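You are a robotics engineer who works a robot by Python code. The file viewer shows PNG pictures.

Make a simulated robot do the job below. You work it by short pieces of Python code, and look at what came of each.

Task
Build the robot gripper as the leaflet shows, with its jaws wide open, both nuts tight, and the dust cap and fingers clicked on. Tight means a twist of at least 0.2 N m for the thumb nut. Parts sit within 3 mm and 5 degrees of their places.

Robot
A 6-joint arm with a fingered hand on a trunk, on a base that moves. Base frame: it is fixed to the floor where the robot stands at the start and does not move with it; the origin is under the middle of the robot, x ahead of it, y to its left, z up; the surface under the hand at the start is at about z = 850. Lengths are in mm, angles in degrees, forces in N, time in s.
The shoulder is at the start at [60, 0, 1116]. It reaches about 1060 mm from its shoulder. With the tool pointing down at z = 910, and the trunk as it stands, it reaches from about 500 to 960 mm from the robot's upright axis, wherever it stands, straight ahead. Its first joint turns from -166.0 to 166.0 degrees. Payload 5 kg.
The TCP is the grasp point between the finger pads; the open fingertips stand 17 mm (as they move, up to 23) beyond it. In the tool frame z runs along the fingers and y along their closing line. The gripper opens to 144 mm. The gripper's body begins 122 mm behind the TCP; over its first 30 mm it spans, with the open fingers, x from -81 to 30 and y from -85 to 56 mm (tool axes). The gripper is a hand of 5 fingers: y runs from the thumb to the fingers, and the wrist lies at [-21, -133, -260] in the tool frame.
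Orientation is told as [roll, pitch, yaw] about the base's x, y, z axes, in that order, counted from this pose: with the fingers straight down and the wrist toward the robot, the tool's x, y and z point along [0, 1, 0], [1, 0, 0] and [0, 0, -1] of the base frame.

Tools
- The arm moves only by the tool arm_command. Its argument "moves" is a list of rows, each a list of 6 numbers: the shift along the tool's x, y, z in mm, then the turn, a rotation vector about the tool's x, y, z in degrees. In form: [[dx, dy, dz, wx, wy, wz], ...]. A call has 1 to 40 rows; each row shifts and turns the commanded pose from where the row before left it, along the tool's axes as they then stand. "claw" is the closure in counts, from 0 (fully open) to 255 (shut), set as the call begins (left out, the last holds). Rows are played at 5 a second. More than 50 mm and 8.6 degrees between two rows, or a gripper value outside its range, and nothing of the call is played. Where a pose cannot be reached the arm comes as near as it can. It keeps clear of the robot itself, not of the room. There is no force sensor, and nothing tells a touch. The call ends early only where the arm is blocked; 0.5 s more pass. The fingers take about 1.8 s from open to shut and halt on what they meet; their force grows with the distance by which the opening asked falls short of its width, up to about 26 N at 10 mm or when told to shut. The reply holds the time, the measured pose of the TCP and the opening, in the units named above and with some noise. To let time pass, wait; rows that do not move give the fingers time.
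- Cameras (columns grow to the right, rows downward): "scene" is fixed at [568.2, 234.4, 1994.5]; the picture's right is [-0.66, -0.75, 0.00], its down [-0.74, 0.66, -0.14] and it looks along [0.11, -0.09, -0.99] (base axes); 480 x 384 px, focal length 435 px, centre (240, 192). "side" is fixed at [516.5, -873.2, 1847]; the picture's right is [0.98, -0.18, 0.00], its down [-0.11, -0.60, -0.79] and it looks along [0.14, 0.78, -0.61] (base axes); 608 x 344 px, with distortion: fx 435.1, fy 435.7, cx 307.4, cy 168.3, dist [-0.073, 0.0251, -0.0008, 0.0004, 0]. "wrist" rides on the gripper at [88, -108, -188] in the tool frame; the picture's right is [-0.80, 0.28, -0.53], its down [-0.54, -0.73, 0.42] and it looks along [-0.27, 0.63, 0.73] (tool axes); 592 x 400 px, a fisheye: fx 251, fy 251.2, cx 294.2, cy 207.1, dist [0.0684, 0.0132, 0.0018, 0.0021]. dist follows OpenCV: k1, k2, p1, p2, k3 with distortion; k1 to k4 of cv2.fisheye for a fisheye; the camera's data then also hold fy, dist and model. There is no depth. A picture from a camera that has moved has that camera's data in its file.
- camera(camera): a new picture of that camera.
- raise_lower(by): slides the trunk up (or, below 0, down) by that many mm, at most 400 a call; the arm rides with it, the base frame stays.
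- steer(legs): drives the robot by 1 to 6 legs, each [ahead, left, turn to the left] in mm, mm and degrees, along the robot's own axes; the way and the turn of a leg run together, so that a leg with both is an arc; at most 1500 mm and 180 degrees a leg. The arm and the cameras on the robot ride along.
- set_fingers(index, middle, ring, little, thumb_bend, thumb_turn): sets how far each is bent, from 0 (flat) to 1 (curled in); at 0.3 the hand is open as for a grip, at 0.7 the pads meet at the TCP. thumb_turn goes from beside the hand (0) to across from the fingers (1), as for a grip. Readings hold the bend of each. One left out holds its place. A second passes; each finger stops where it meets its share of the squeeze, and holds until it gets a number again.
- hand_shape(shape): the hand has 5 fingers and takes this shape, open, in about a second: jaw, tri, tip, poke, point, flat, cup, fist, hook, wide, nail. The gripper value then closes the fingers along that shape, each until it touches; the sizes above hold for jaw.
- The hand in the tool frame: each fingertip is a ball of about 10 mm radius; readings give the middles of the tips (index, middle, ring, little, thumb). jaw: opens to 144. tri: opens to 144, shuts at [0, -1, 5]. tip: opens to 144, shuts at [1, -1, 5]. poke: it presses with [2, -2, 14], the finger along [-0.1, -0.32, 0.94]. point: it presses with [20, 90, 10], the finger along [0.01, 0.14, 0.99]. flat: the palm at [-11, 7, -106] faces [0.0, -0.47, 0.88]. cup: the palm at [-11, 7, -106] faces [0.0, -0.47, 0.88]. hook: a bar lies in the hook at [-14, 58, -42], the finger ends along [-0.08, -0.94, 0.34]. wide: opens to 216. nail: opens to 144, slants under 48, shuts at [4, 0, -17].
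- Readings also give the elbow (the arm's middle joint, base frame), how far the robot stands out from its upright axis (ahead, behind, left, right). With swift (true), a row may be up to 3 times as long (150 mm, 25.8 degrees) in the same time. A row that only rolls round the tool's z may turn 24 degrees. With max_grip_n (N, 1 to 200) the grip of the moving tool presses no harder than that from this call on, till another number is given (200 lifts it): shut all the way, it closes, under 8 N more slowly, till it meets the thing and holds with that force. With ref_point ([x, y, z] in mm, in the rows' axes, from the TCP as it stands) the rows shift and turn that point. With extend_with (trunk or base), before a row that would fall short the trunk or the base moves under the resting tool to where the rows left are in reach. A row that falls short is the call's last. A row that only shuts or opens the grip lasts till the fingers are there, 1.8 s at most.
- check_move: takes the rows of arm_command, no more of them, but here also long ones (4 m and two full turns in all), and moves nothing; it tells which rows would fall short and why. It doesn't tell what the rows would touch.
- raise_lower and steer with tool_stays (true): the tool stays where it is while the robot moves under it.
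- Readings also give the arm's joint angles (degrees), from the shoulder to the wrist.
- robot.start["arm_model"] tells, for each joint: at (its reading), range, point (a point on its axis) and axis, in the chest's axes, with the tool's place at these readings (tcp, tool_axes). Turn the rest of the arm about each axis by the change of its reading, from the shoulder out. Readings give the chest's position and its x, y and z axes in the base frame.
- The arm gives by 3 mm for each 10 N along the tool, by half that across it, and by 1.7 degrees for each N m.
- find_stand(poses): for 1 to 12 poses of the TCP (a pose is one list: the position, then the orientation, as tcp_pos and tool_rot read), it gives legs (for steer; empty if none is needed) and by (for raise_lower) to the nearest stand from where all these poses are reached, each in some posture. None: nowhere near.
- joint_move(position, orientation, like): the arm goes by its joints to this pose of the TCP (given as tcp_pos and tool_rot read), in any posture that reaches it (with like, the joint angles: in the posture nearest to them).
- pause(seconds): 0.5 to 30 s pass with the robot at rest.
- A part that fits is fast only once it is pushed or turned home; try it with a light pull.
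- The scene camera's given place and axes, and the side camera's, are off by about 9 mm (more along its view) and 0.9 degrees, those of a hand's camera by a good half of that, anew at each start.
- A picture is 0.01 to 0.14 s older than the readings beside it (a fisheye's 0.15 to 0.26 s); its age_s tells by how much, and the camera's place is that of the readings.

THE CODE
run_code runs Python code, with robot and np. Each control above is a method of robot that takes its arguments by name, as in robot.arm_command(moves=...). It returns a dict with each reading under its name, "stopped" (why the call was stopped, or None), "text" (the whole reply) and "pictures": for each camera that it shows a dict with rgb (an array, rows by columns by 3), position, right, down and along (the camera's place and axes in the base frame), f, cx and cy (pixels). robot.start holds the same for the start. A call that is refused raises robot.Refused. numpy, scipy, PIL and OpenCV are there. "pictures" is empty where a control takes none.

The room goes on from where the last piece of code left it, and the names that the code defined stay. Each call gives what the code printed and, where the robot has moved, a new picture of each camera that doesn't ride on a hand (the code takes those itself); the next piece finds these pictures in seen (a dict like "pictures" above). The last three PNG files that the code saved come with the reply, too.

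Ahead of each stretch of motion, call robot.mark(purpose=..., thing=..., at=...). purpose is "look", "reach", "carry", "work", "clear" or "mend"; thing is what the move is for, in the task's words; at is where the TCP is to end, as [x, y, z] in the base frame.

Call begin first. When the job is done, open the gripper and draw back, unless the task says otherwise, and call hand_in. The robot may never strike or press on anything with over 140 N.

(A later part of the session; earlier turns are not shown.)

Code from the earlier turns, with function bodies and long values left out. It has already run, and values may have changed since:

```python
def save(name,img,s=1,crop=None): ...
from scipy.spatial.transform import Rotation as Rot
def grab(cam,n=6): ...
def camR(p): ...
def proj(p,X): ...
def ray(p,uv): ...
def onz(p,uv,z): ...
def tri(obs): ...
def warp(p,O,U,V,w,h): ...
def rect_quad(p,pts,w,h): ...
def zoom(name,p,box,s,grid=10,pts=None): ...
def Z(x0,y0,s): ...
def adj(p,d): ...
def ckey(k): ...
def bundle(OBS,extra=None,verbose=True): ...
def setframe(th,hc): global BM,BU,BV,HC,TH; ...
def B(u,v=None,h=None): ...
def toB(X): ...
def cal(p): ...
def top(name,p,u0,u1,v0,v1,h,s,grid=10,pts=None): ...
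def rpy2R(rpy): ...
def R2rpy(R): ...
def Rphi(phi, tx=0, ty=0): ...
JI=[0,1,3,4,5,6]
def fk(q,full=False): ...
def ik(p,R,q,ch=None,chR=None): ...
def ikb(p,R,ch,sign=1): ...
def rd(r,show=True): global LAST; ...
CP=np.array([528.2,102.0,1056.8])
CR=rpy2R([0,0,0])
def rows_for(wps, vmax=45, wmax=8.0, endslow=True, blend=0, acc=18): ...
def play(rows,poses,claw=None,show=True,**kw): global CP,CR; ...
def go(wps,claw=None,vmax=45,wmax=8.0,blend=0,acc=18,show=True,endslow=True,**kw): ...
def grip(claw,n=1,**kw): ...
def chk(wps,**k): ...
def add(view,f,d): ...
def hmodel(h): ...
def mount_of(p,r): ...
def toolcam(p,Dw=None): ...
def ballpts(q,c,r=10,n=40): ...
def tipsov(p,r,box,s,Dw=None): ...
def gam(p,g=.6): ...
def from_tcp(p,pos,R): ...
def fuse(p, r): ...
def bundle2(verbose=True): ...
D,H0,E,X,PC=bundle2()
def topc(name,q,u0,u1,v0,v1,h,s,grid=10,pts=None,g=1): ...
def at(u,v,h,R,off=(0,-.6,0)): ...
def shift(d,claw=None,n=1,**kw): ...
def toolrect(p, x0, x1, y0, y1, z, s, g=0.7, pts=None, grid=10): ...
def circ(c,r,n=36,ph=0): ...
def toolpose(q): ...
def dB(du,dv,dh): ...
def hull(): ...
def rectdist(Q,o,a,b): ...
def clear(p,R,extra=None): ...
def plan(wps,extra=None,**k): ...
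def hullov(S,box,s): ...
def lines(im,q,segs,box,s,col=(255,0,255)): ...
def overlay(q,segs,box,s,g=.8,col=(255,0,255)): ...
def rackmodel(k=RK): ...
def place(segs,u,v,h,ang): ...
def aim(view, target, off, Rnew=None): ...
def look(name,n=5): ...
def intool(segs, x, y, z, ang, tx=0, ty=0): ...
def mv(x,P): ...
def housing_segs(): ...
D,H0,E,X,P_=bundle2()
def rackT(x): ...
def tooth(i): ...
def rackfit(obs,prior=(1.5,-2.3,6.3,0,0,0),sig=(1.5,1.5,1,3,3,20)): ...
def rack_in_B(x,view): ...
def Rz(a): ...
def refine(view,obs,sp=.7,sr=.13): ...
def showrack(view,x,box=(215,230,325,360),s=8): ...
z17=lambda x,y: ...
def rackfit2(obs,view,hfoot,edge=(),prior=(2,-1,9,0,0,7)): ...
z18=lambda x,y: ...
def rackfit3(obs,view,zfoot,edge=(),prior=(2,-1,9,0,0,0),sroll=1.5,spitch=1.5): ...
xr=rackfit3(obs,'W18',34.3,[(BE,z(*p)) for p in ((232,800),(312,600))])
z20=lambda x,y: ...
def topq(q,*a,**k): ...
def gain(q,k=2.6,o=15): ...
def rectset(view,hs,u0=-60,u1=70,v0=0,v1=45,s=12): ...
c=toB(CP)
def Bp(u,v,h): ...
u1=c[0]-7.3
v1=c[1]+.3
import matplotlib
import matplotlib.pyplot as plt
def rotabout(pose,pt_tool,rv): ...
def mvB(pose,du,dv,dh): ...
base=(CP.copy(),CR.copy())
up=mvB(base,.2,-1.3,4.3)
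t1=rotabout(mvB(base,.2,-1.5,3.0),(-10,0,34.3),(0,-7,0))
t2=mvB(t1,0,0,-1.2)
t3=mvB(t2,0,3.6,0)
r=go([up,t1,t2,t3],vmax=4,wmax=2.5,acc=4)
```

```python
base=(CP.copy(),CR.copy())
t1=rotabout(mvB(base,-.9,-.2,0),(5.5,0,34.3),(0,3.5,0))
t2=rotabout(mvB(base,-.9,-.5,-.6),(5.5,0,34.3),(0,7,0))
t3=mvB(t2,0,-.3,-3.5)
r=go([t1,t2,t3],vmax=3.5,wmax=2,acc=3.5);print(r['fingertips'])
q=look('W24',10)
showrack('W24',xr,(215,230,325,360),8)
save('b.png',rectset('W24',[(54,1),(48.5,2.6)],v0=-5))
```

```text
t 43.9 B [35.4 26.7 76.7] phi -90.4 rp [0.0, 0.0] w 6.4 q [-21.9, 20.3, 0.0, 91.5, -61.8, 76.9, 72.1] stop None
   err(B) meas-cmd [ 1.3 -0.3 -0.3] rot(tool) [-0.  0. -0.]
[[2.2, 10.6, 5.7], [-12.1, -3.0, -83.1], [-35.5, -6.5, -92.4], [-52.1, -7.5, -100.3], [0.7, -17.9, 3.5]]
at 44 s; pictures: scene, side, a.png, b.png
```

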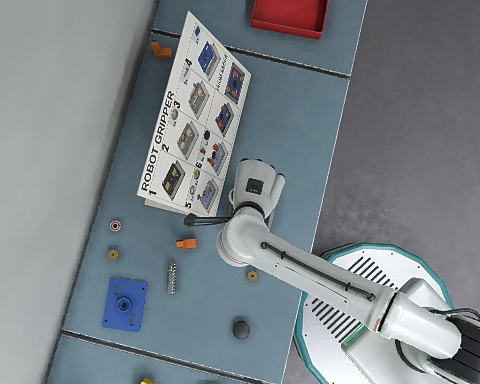

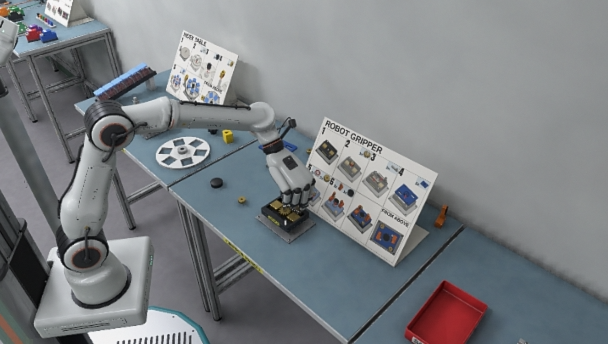

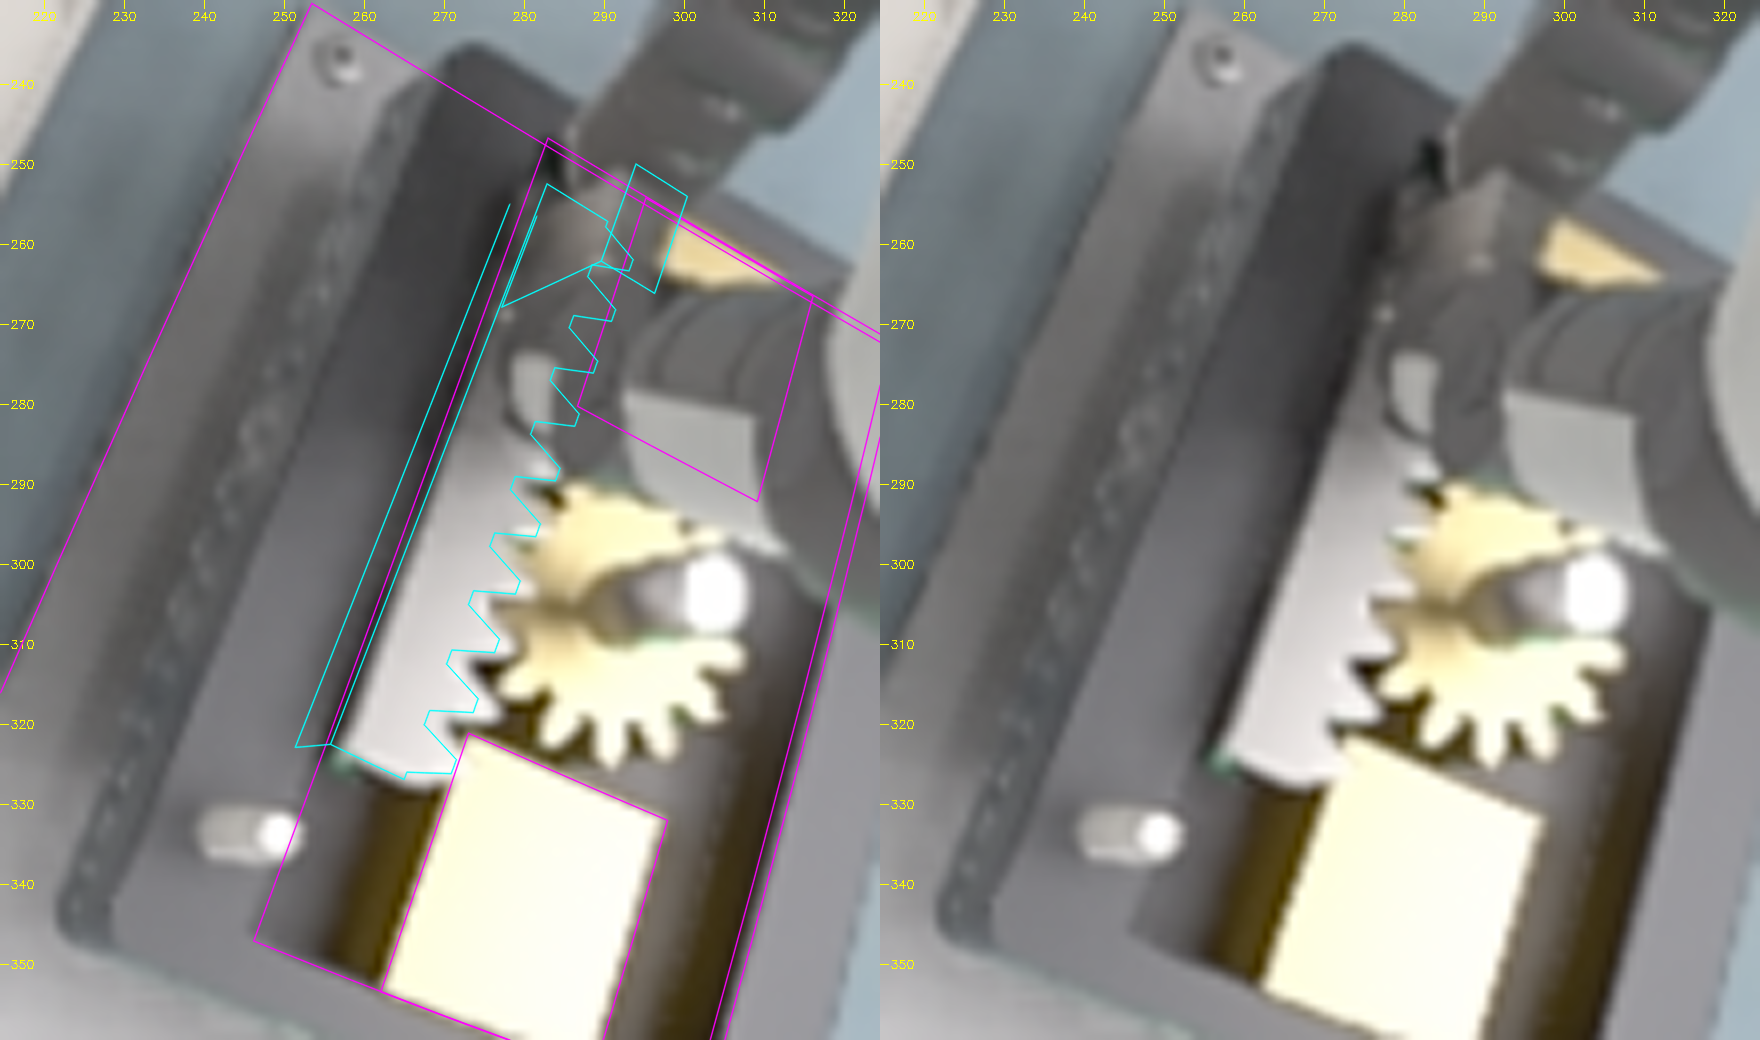

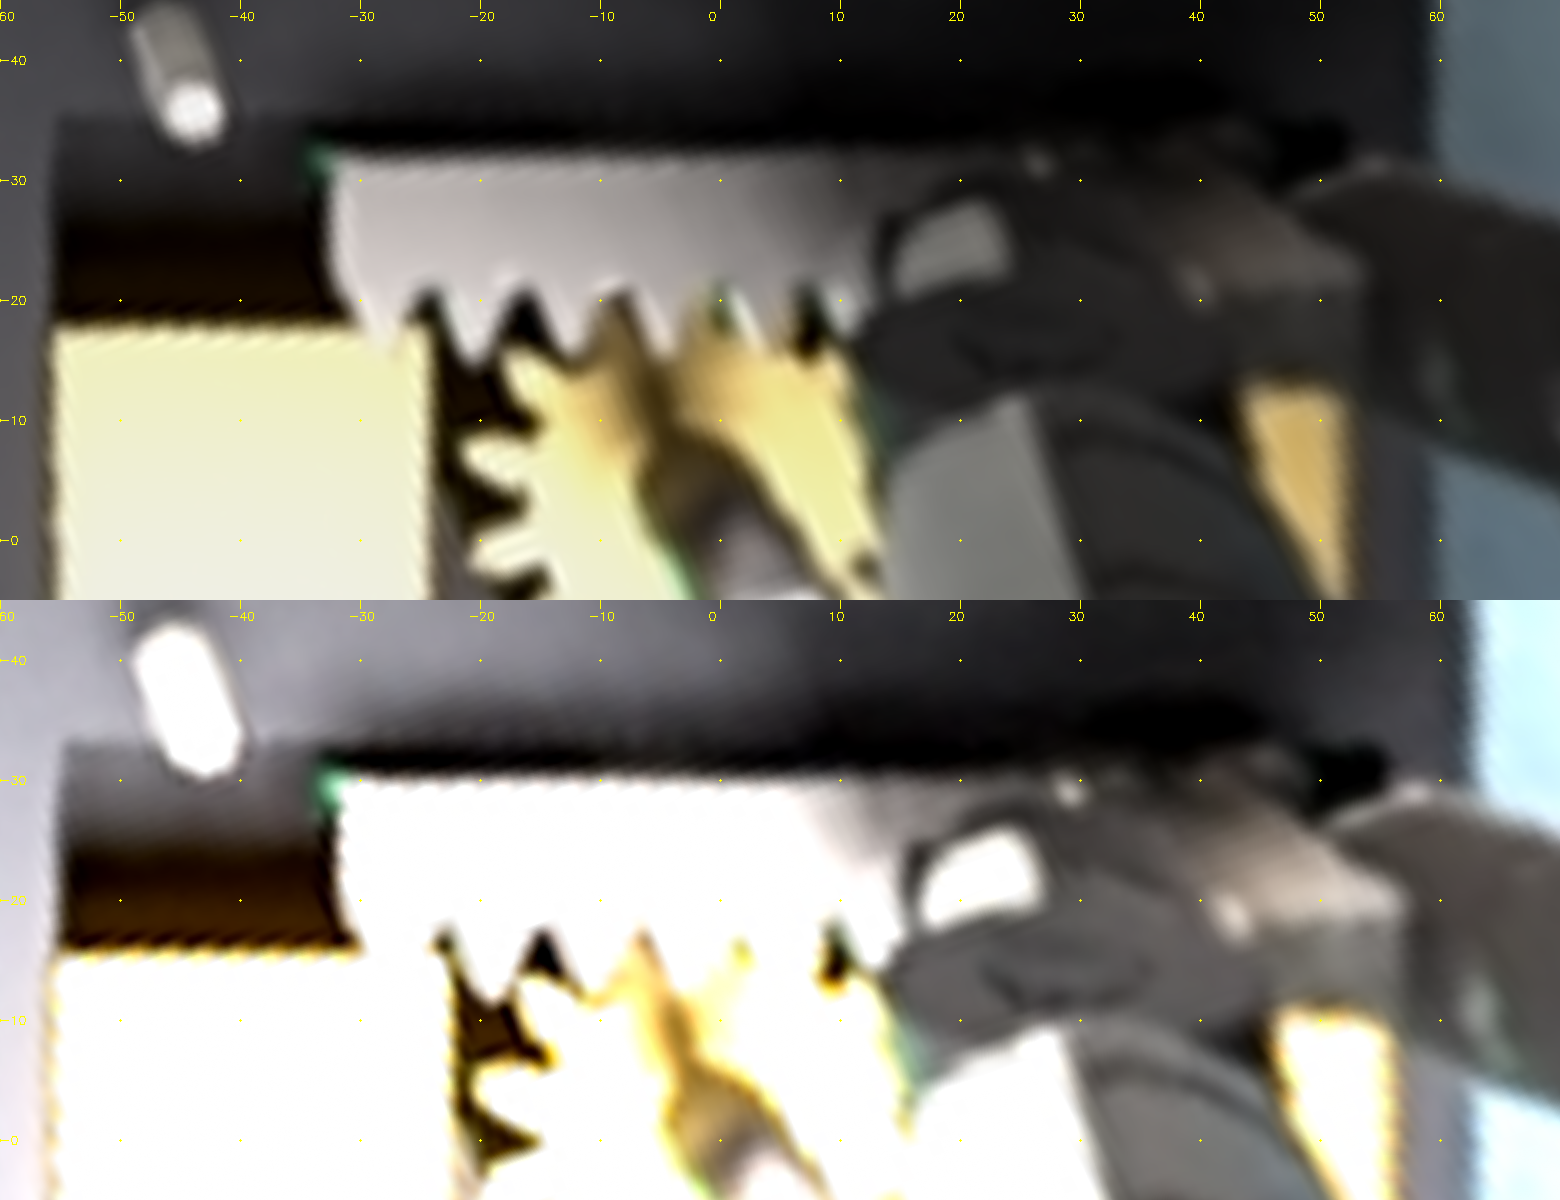

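```python
robot.mark(purpose='work',thing='rack',at=B(44,26.5,71).tolist())
c=toB(CP);print(c)
r=go([Bp(c[0],c[1]-.6,72.3),Bp(c[0]+9.3,c[1]-.6,72.3),Bp(c[0]+9.0,c[1]-.6,69.8)],vmax=4,acc=4);print(r['fingertips'])
q=look('W25',10)
showrack('W25',xr,(215,230,325,360),8)
save('b.png',rectset('W25',[(48,1),(48.5,2.6)],v0=-5))
```

```text
[34.1 27.  77. ]
t 45.3 B [45.3 26.7 71.1] phi -90.4 rp [-0.1, 0.1] w 6.1 q [-21.0, 21.0, 0.0, 91.5, -61.6, 75.6, 72.3] stop None
   err(B) meas-cmd [2.2 0.3 1.3] rot(tool) [ 0.1 -0.1 -0. ]
[[2.2, 10.6, 5.7], [-12.1, -3.0, -83.1], [-35.5, -6.5, -92.4], [-52.1, -7.5, -100.3], [0.7, -17.9, 3.5]]
at 45 s; pictures: scene, side, a.png, b.png
```

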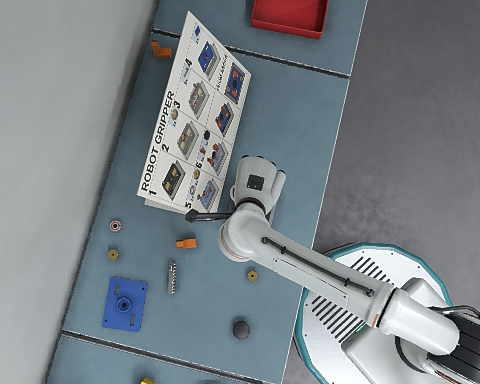

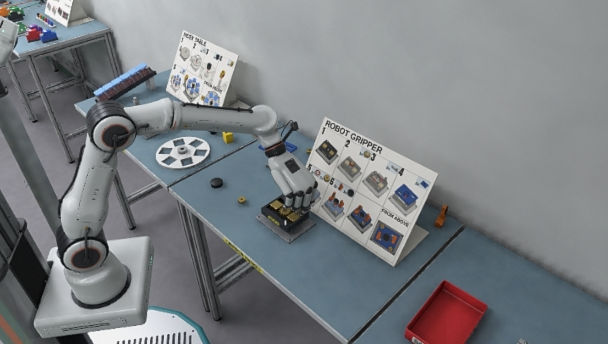

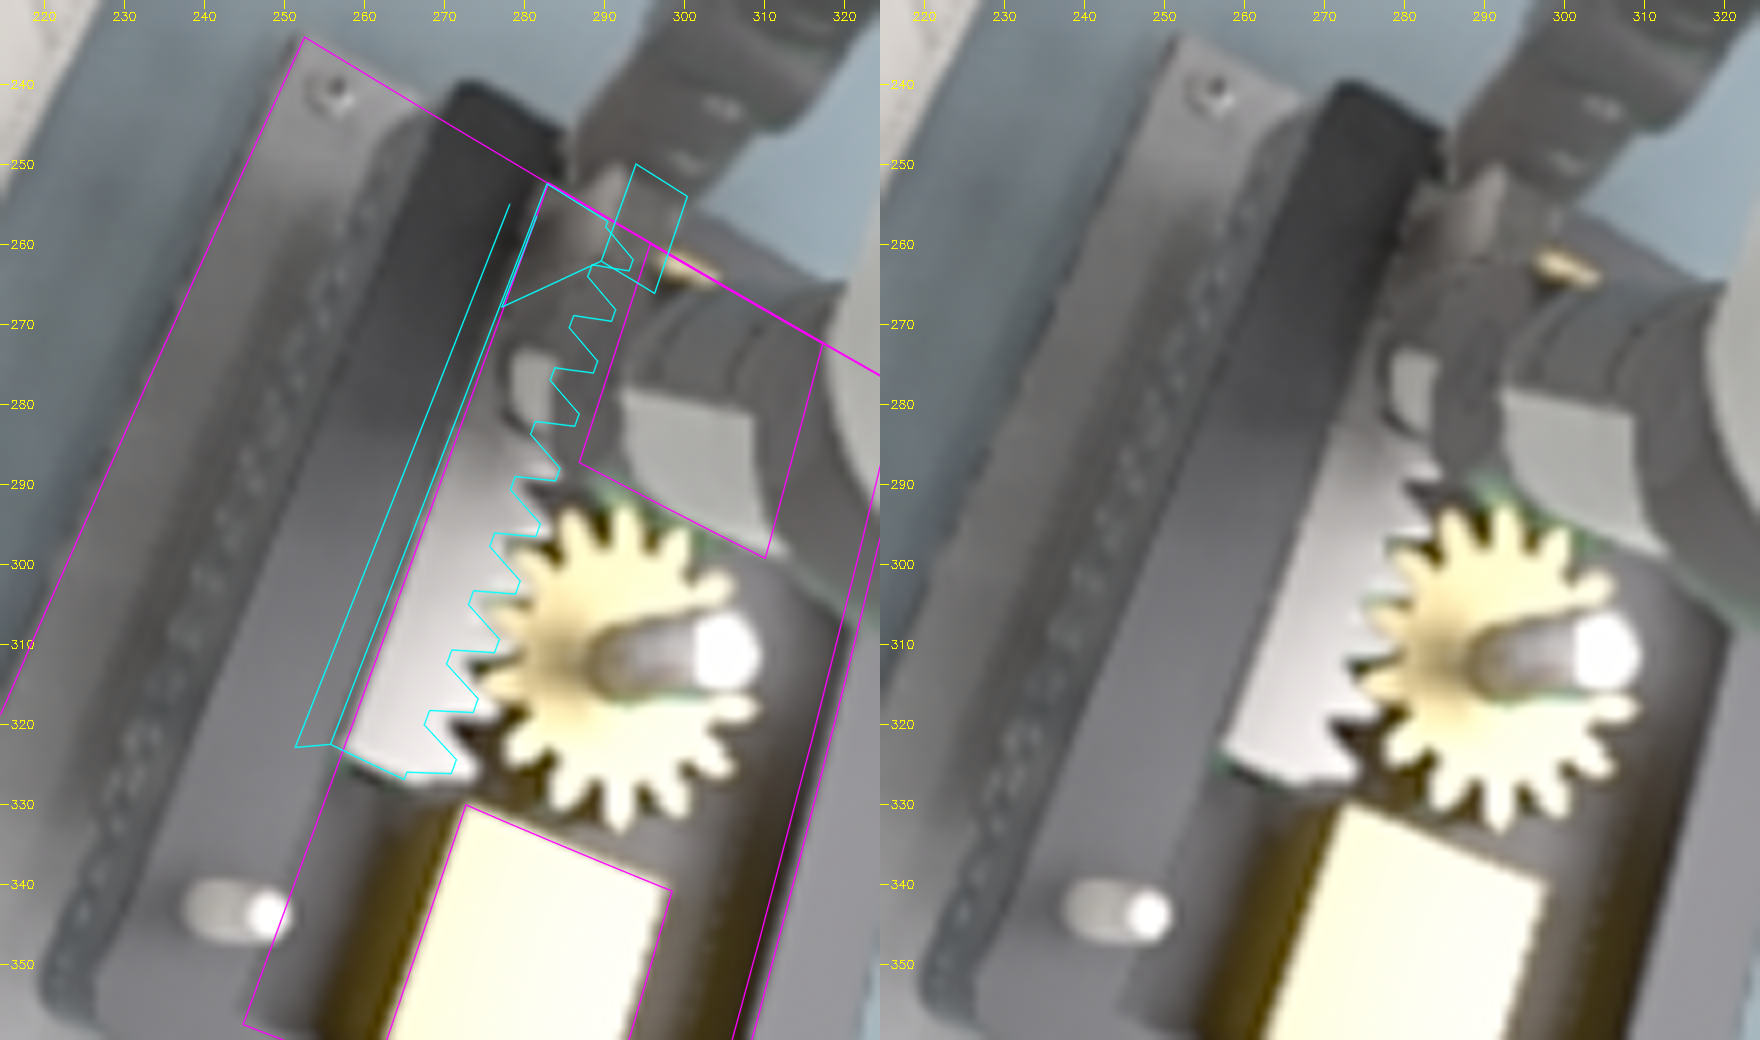

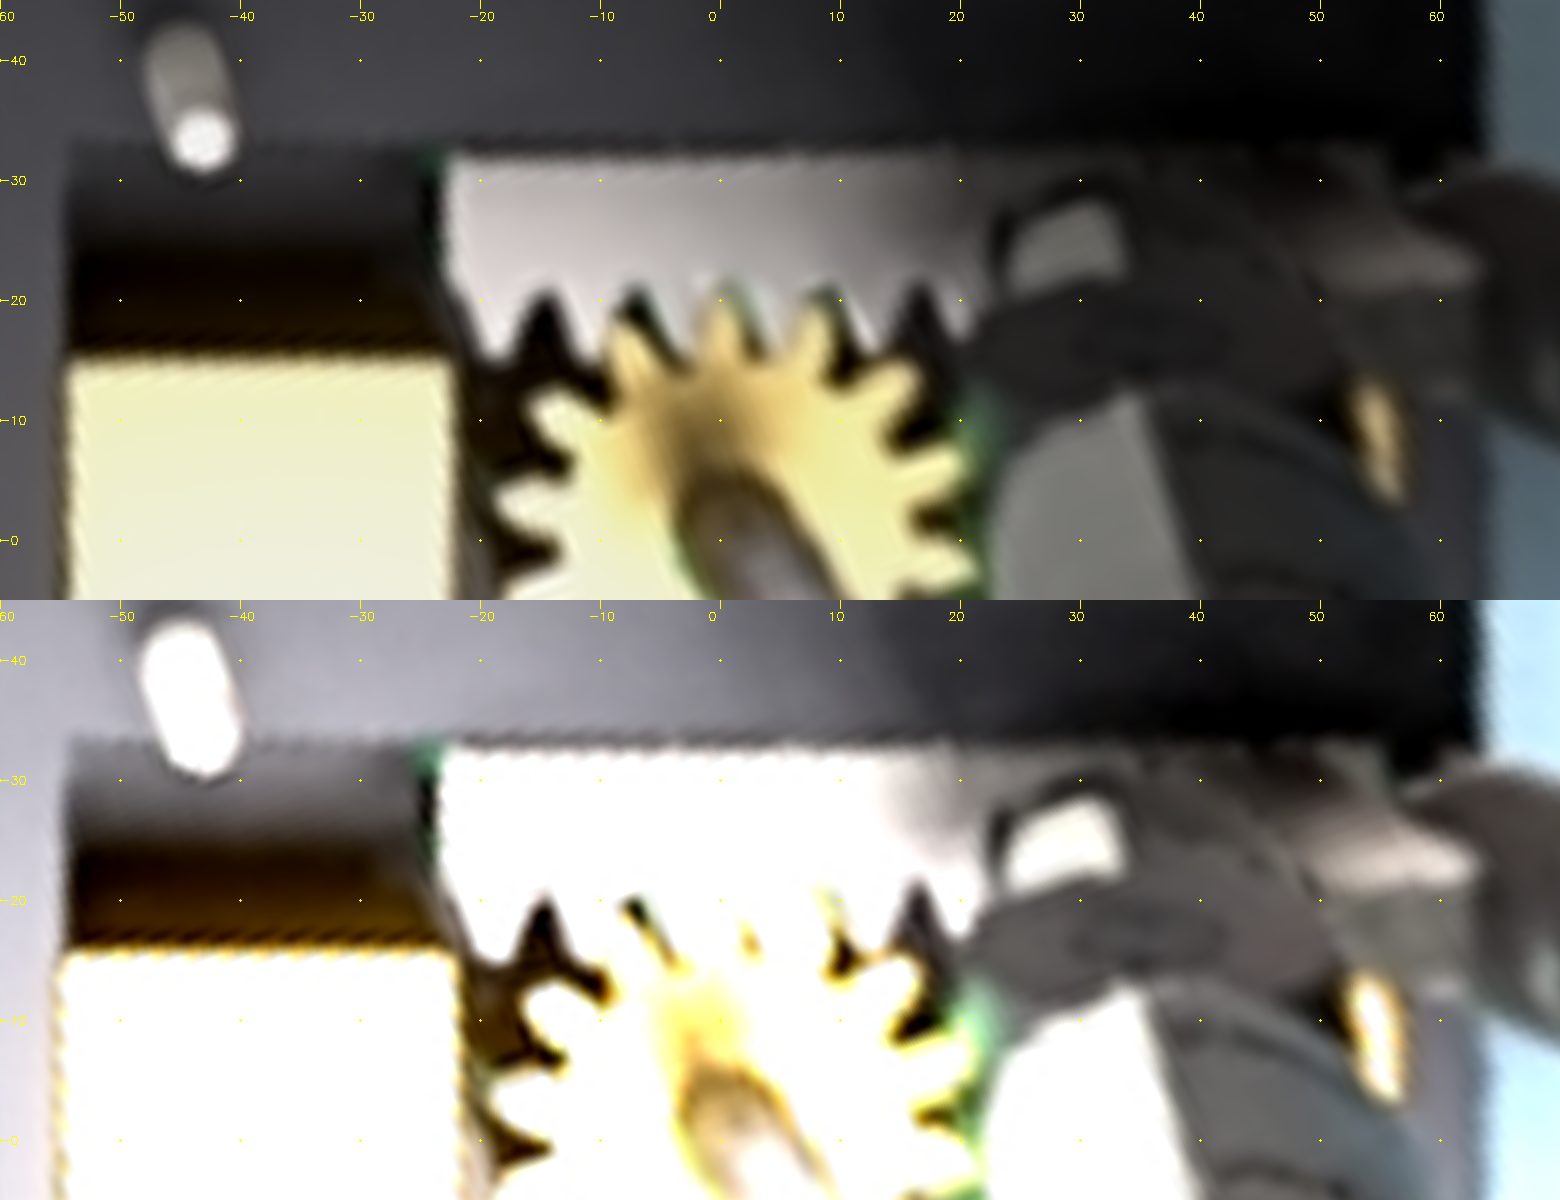

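```python
CH=np.array(LAST['chest position']);CHR=np.array(LAST['chest axes']).T;print(CH)
qn=np.array(LAST['joint angles'])[JI]
for nm,p,R in [('pick -81',B(-199,164,29),Rphi(-81)),('place 90',B(-36,-27,82),Rphi(90)),('place 90 roll',B(-36,-32,82),Rphi(90,0,-7)),('place 90 low',B(-44,-27,66),Rphi(90)),('place 97',B(-44,-27,66),Rphi(97))]:
    print(nm,ikb(p,R,CH),clear(p,R)[:2])
for n in X:
    if n not in hmodel(H0):print(n,toB(X[n]))
sg=place(rackmodel(),*toB(X['rack1peg'])[:2],1.9,9)
save('a.png',np.hstack([overlay(PC['W1'],sg,(80,120,145,165),12),overlay(PC['SC'],sg,(150,255,195,300),12)]))
```

```text
[  1.1   0.4 987. ]
pick -81 (array([-44.1,  41.3,  66.6, -65.1,  90.4,  74.2]), np.float64(1.619880402726061e-11)) (np.float64(78.60114528731897), np.float64(134.34981872091734))
place 90 (array([  -3.8,   30.7,   75.8,   -7.3,  115.4, -163.1]), np.float64(2.7194971960975187e-13)) (np.float64(94.59831235948992), np.float64(344.99999999999994))
place 90 roll (array([  -2. ,   25.4,   83.7,   -0.4,  107.4, -166. ]), np.float64(7.599807220114751e-11)) (np.float64(106.53074049705052), np.float64(359.96116674818705))
place 90 low (array([  -4.5,   30.6,   78.3,   -5.4,  112. , -162. ]), np.float64(1.7964400891226916e-13)) (np.float64(86.64867716484714), np.float64(345.0))
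place 97 (array([  -5.5,   32.7,   75. ,  -10.6,  117.7, -169.3]), np.float64(1.490007013146334e-13)) (np.float64(87.03679987271948), np.float64(341.94790814264763))
nutA [-169.4  -42.2   16.3]
nutB [-203.5  319.3   17.2]
bear [-130.5  336.6    9.3]
cap [-306.3  -47.1   15.1]
pinion [143.8 -11.1  33.8]
covRF [-268.7  222.8    5.9]
covLB [-368.1  292.8    5.9]
leafBL [-56.8  89.4   5.1]
leafKL [-57.3 280.6   2.2]
leafTL [-56.8 240.2 264.2]
leafTR [361.9 240.7 265.4]
leafBR [364.8  91.4   6.2]
fin2top [358.1 358.2  63.5]
fin1top [-136.2  154.9   66.7]
rack1peg [-199.5  164.4   36. ]
rack2peg [-134.2  271.8   36.9]
at 45 s; pictures: a.png
```

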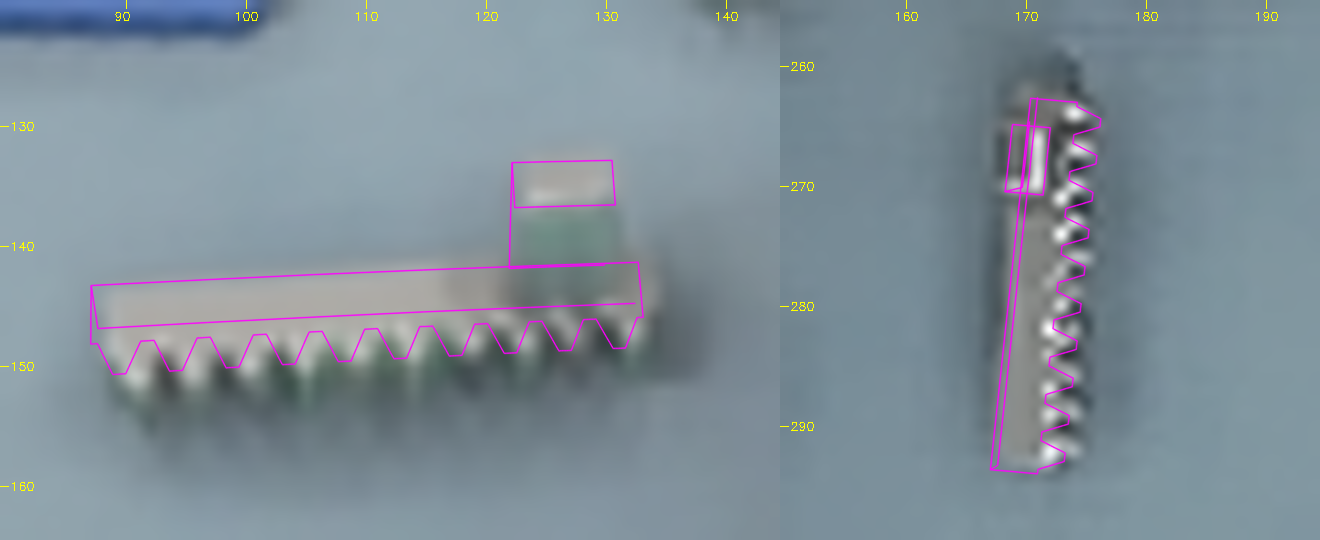

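```python
robot.mark(purpose='clear',thing='rack',at=B(44,27,110).tolist())
grip(202)
c=toB(CP)
robot.mark(purpose='reach',thing='rack',at=B(-199,164.4,29).tolist())
R=Rphi(-78.5)
wp=[(B(c[0],c[1],118),CR),(B(-140,55,118),Rphi(-84)),(B(-204,160,105),R),at(-199,164.4,66,R,(1,-1,0))]
rows,poses=plan(wp,blend=20)
r=play(rows,poses)
q=look('W26')
def showW(view,sg,box,s,g=.7,name='a.png'):
    save(name,np.hstack([overlay(PC[view],sg,box,s,g),zoom(None,gam(PC[view],g),box,s)]))
showW('W26',place(rackmodel(),-199,164.4,2.5,11.5),(230,240,310,345),9)
S1=cal(grab('scene',6));topc('b.png',S1,-70,70,-55,55,48,8,10)
save('c.png',q['rgb'],2)
```

```text
t 46.8 B [43.2 25.9 70.3] phi -90.4 rp [-0.1, 0.1] w 31.1 q [-21.0, 21.0, 0.0, 91.5, -61.5, 75.5, 72.4] stop None
   err(B) meas-cmd [ 0.1 -0.5  0.5] rot(tool) [ 0.1 -0.1 -0. ]
   tips [-0.2, 24.7, 6.4] [-0.5, -25.5, 4.6] bend [0.61, 0.94, 0.96, 0.97, 0.61, 1.0]
11 rows; leaflet 72 at row 7 [  8.  45. -40.] wall 141 at row 10 [ 100. -135. -215.]
   every row is in reach
fingertips at the last pose, as now bent (base frame): [[666.0, 362.0, 910.0], [636.0, 374.0, 986.0], [616.0, 361.0, 996.0], [603.0, 351.0, 1006.0], [629.0, 397.0, 912.0]]
t 49.5 B [-196.4  163.4   65. ] phi -78.5 rp [-0.1, -0.2] w 30.6 q [-43.7, 38.1, 0.0, 66.2, -65.5, 91.7, 69.3] stop None
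   err(B) meas-cmd [ 1.4 -0.2 -1. ] rot(tool) [-0.2 -0.1 -0. ]
at 49 s; pictures: scene, side, a.png, b.png, c.png
```

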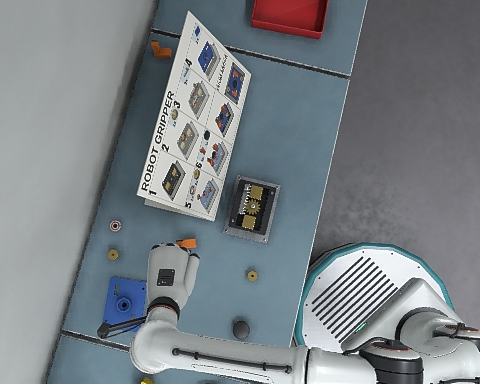

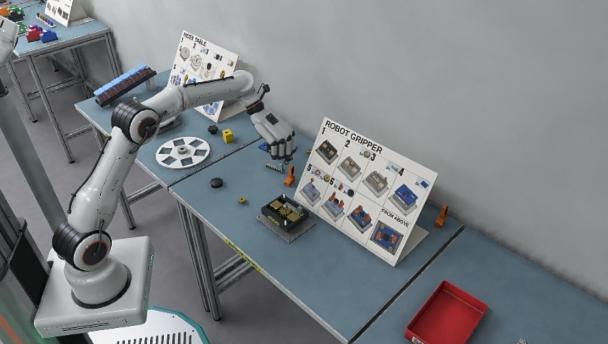

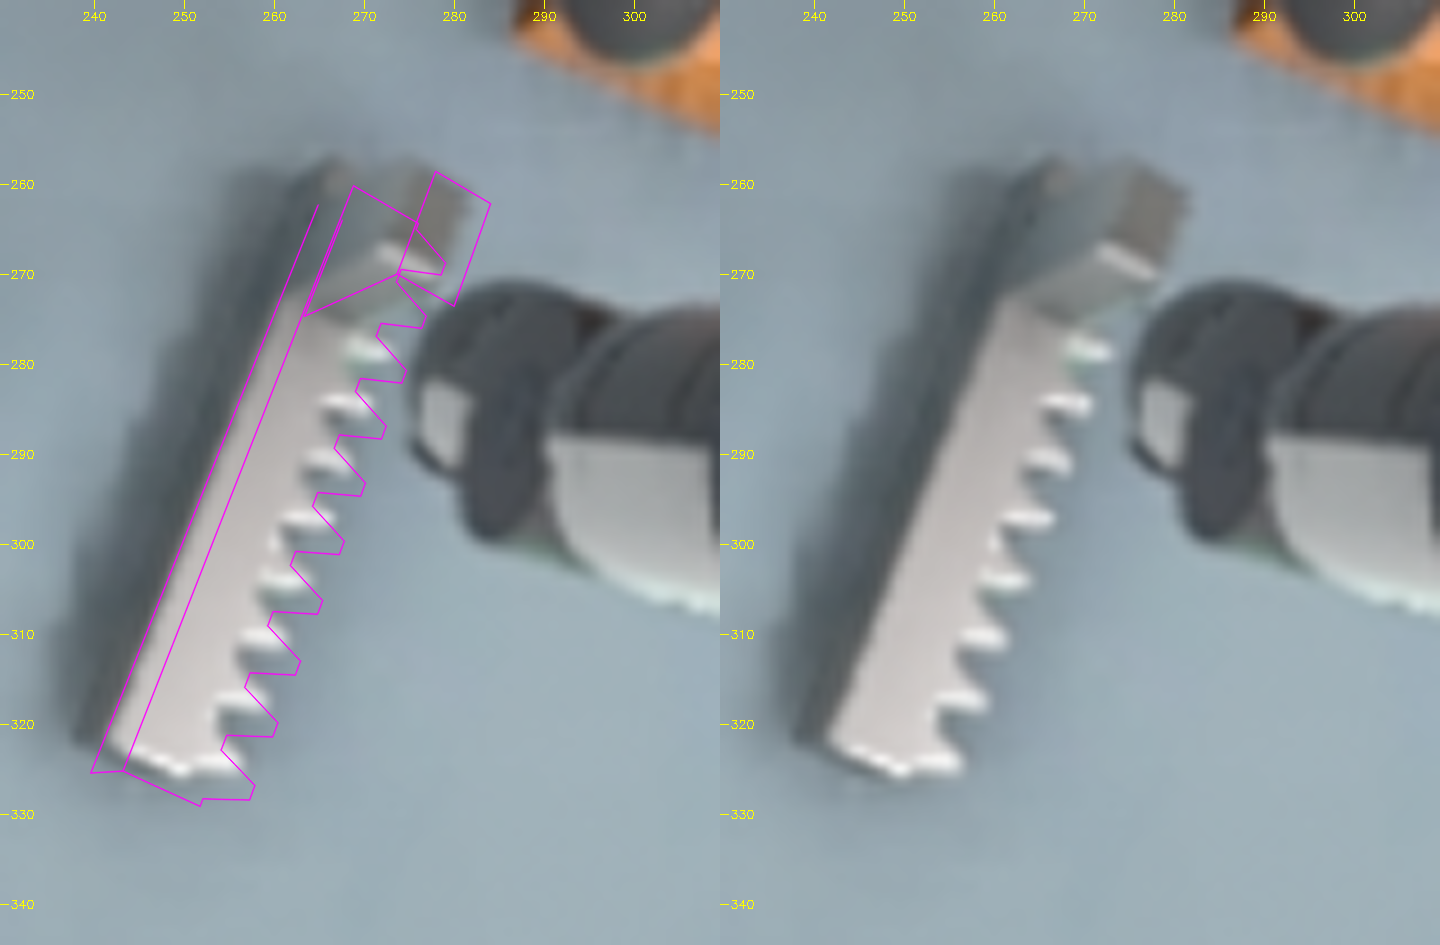

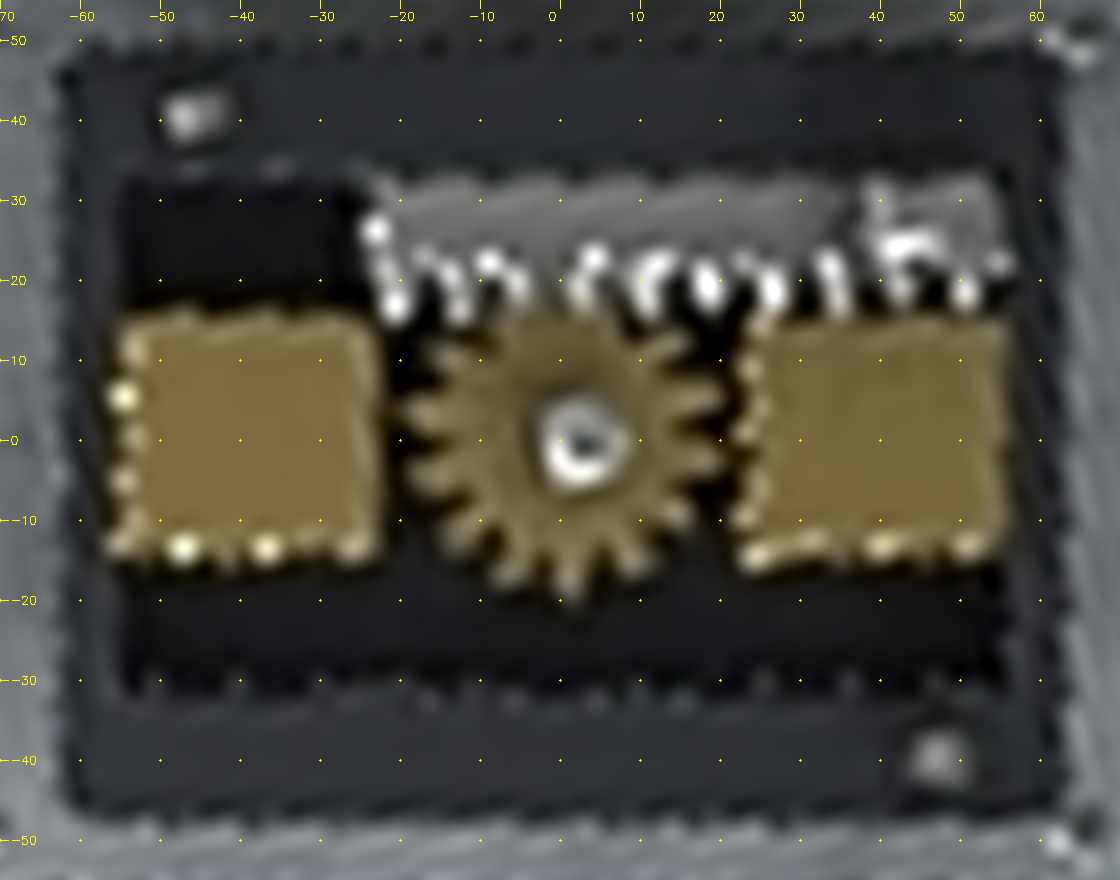

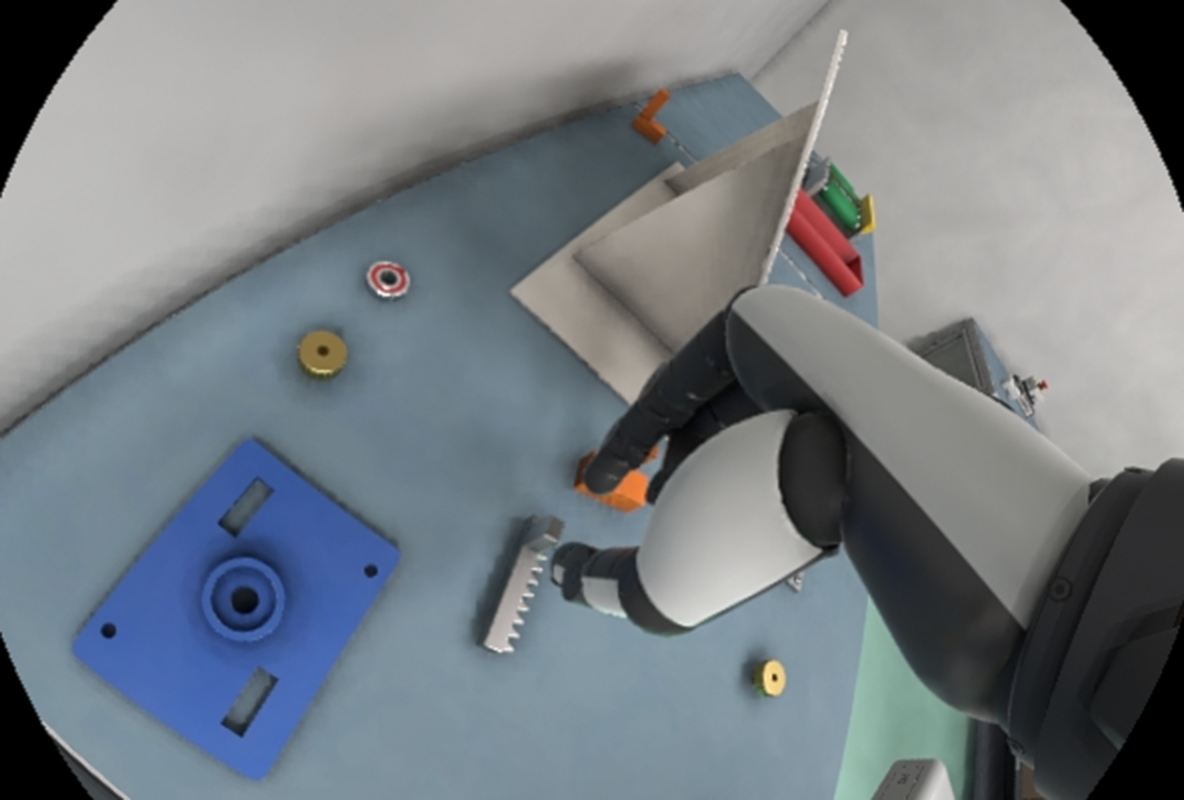

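```python
zoom('a.png',gam(PC['W26'],.8),(25,205,215,400),7)
zoom('b.png',gam(PC['W26'],.8),(135,30,350,200),7)
zoom('c.png',gam(PC['W26'],.8),(230,210,400,360),8)
```

```text
at 49 s; pictures: a.png, b.png, c.png
```

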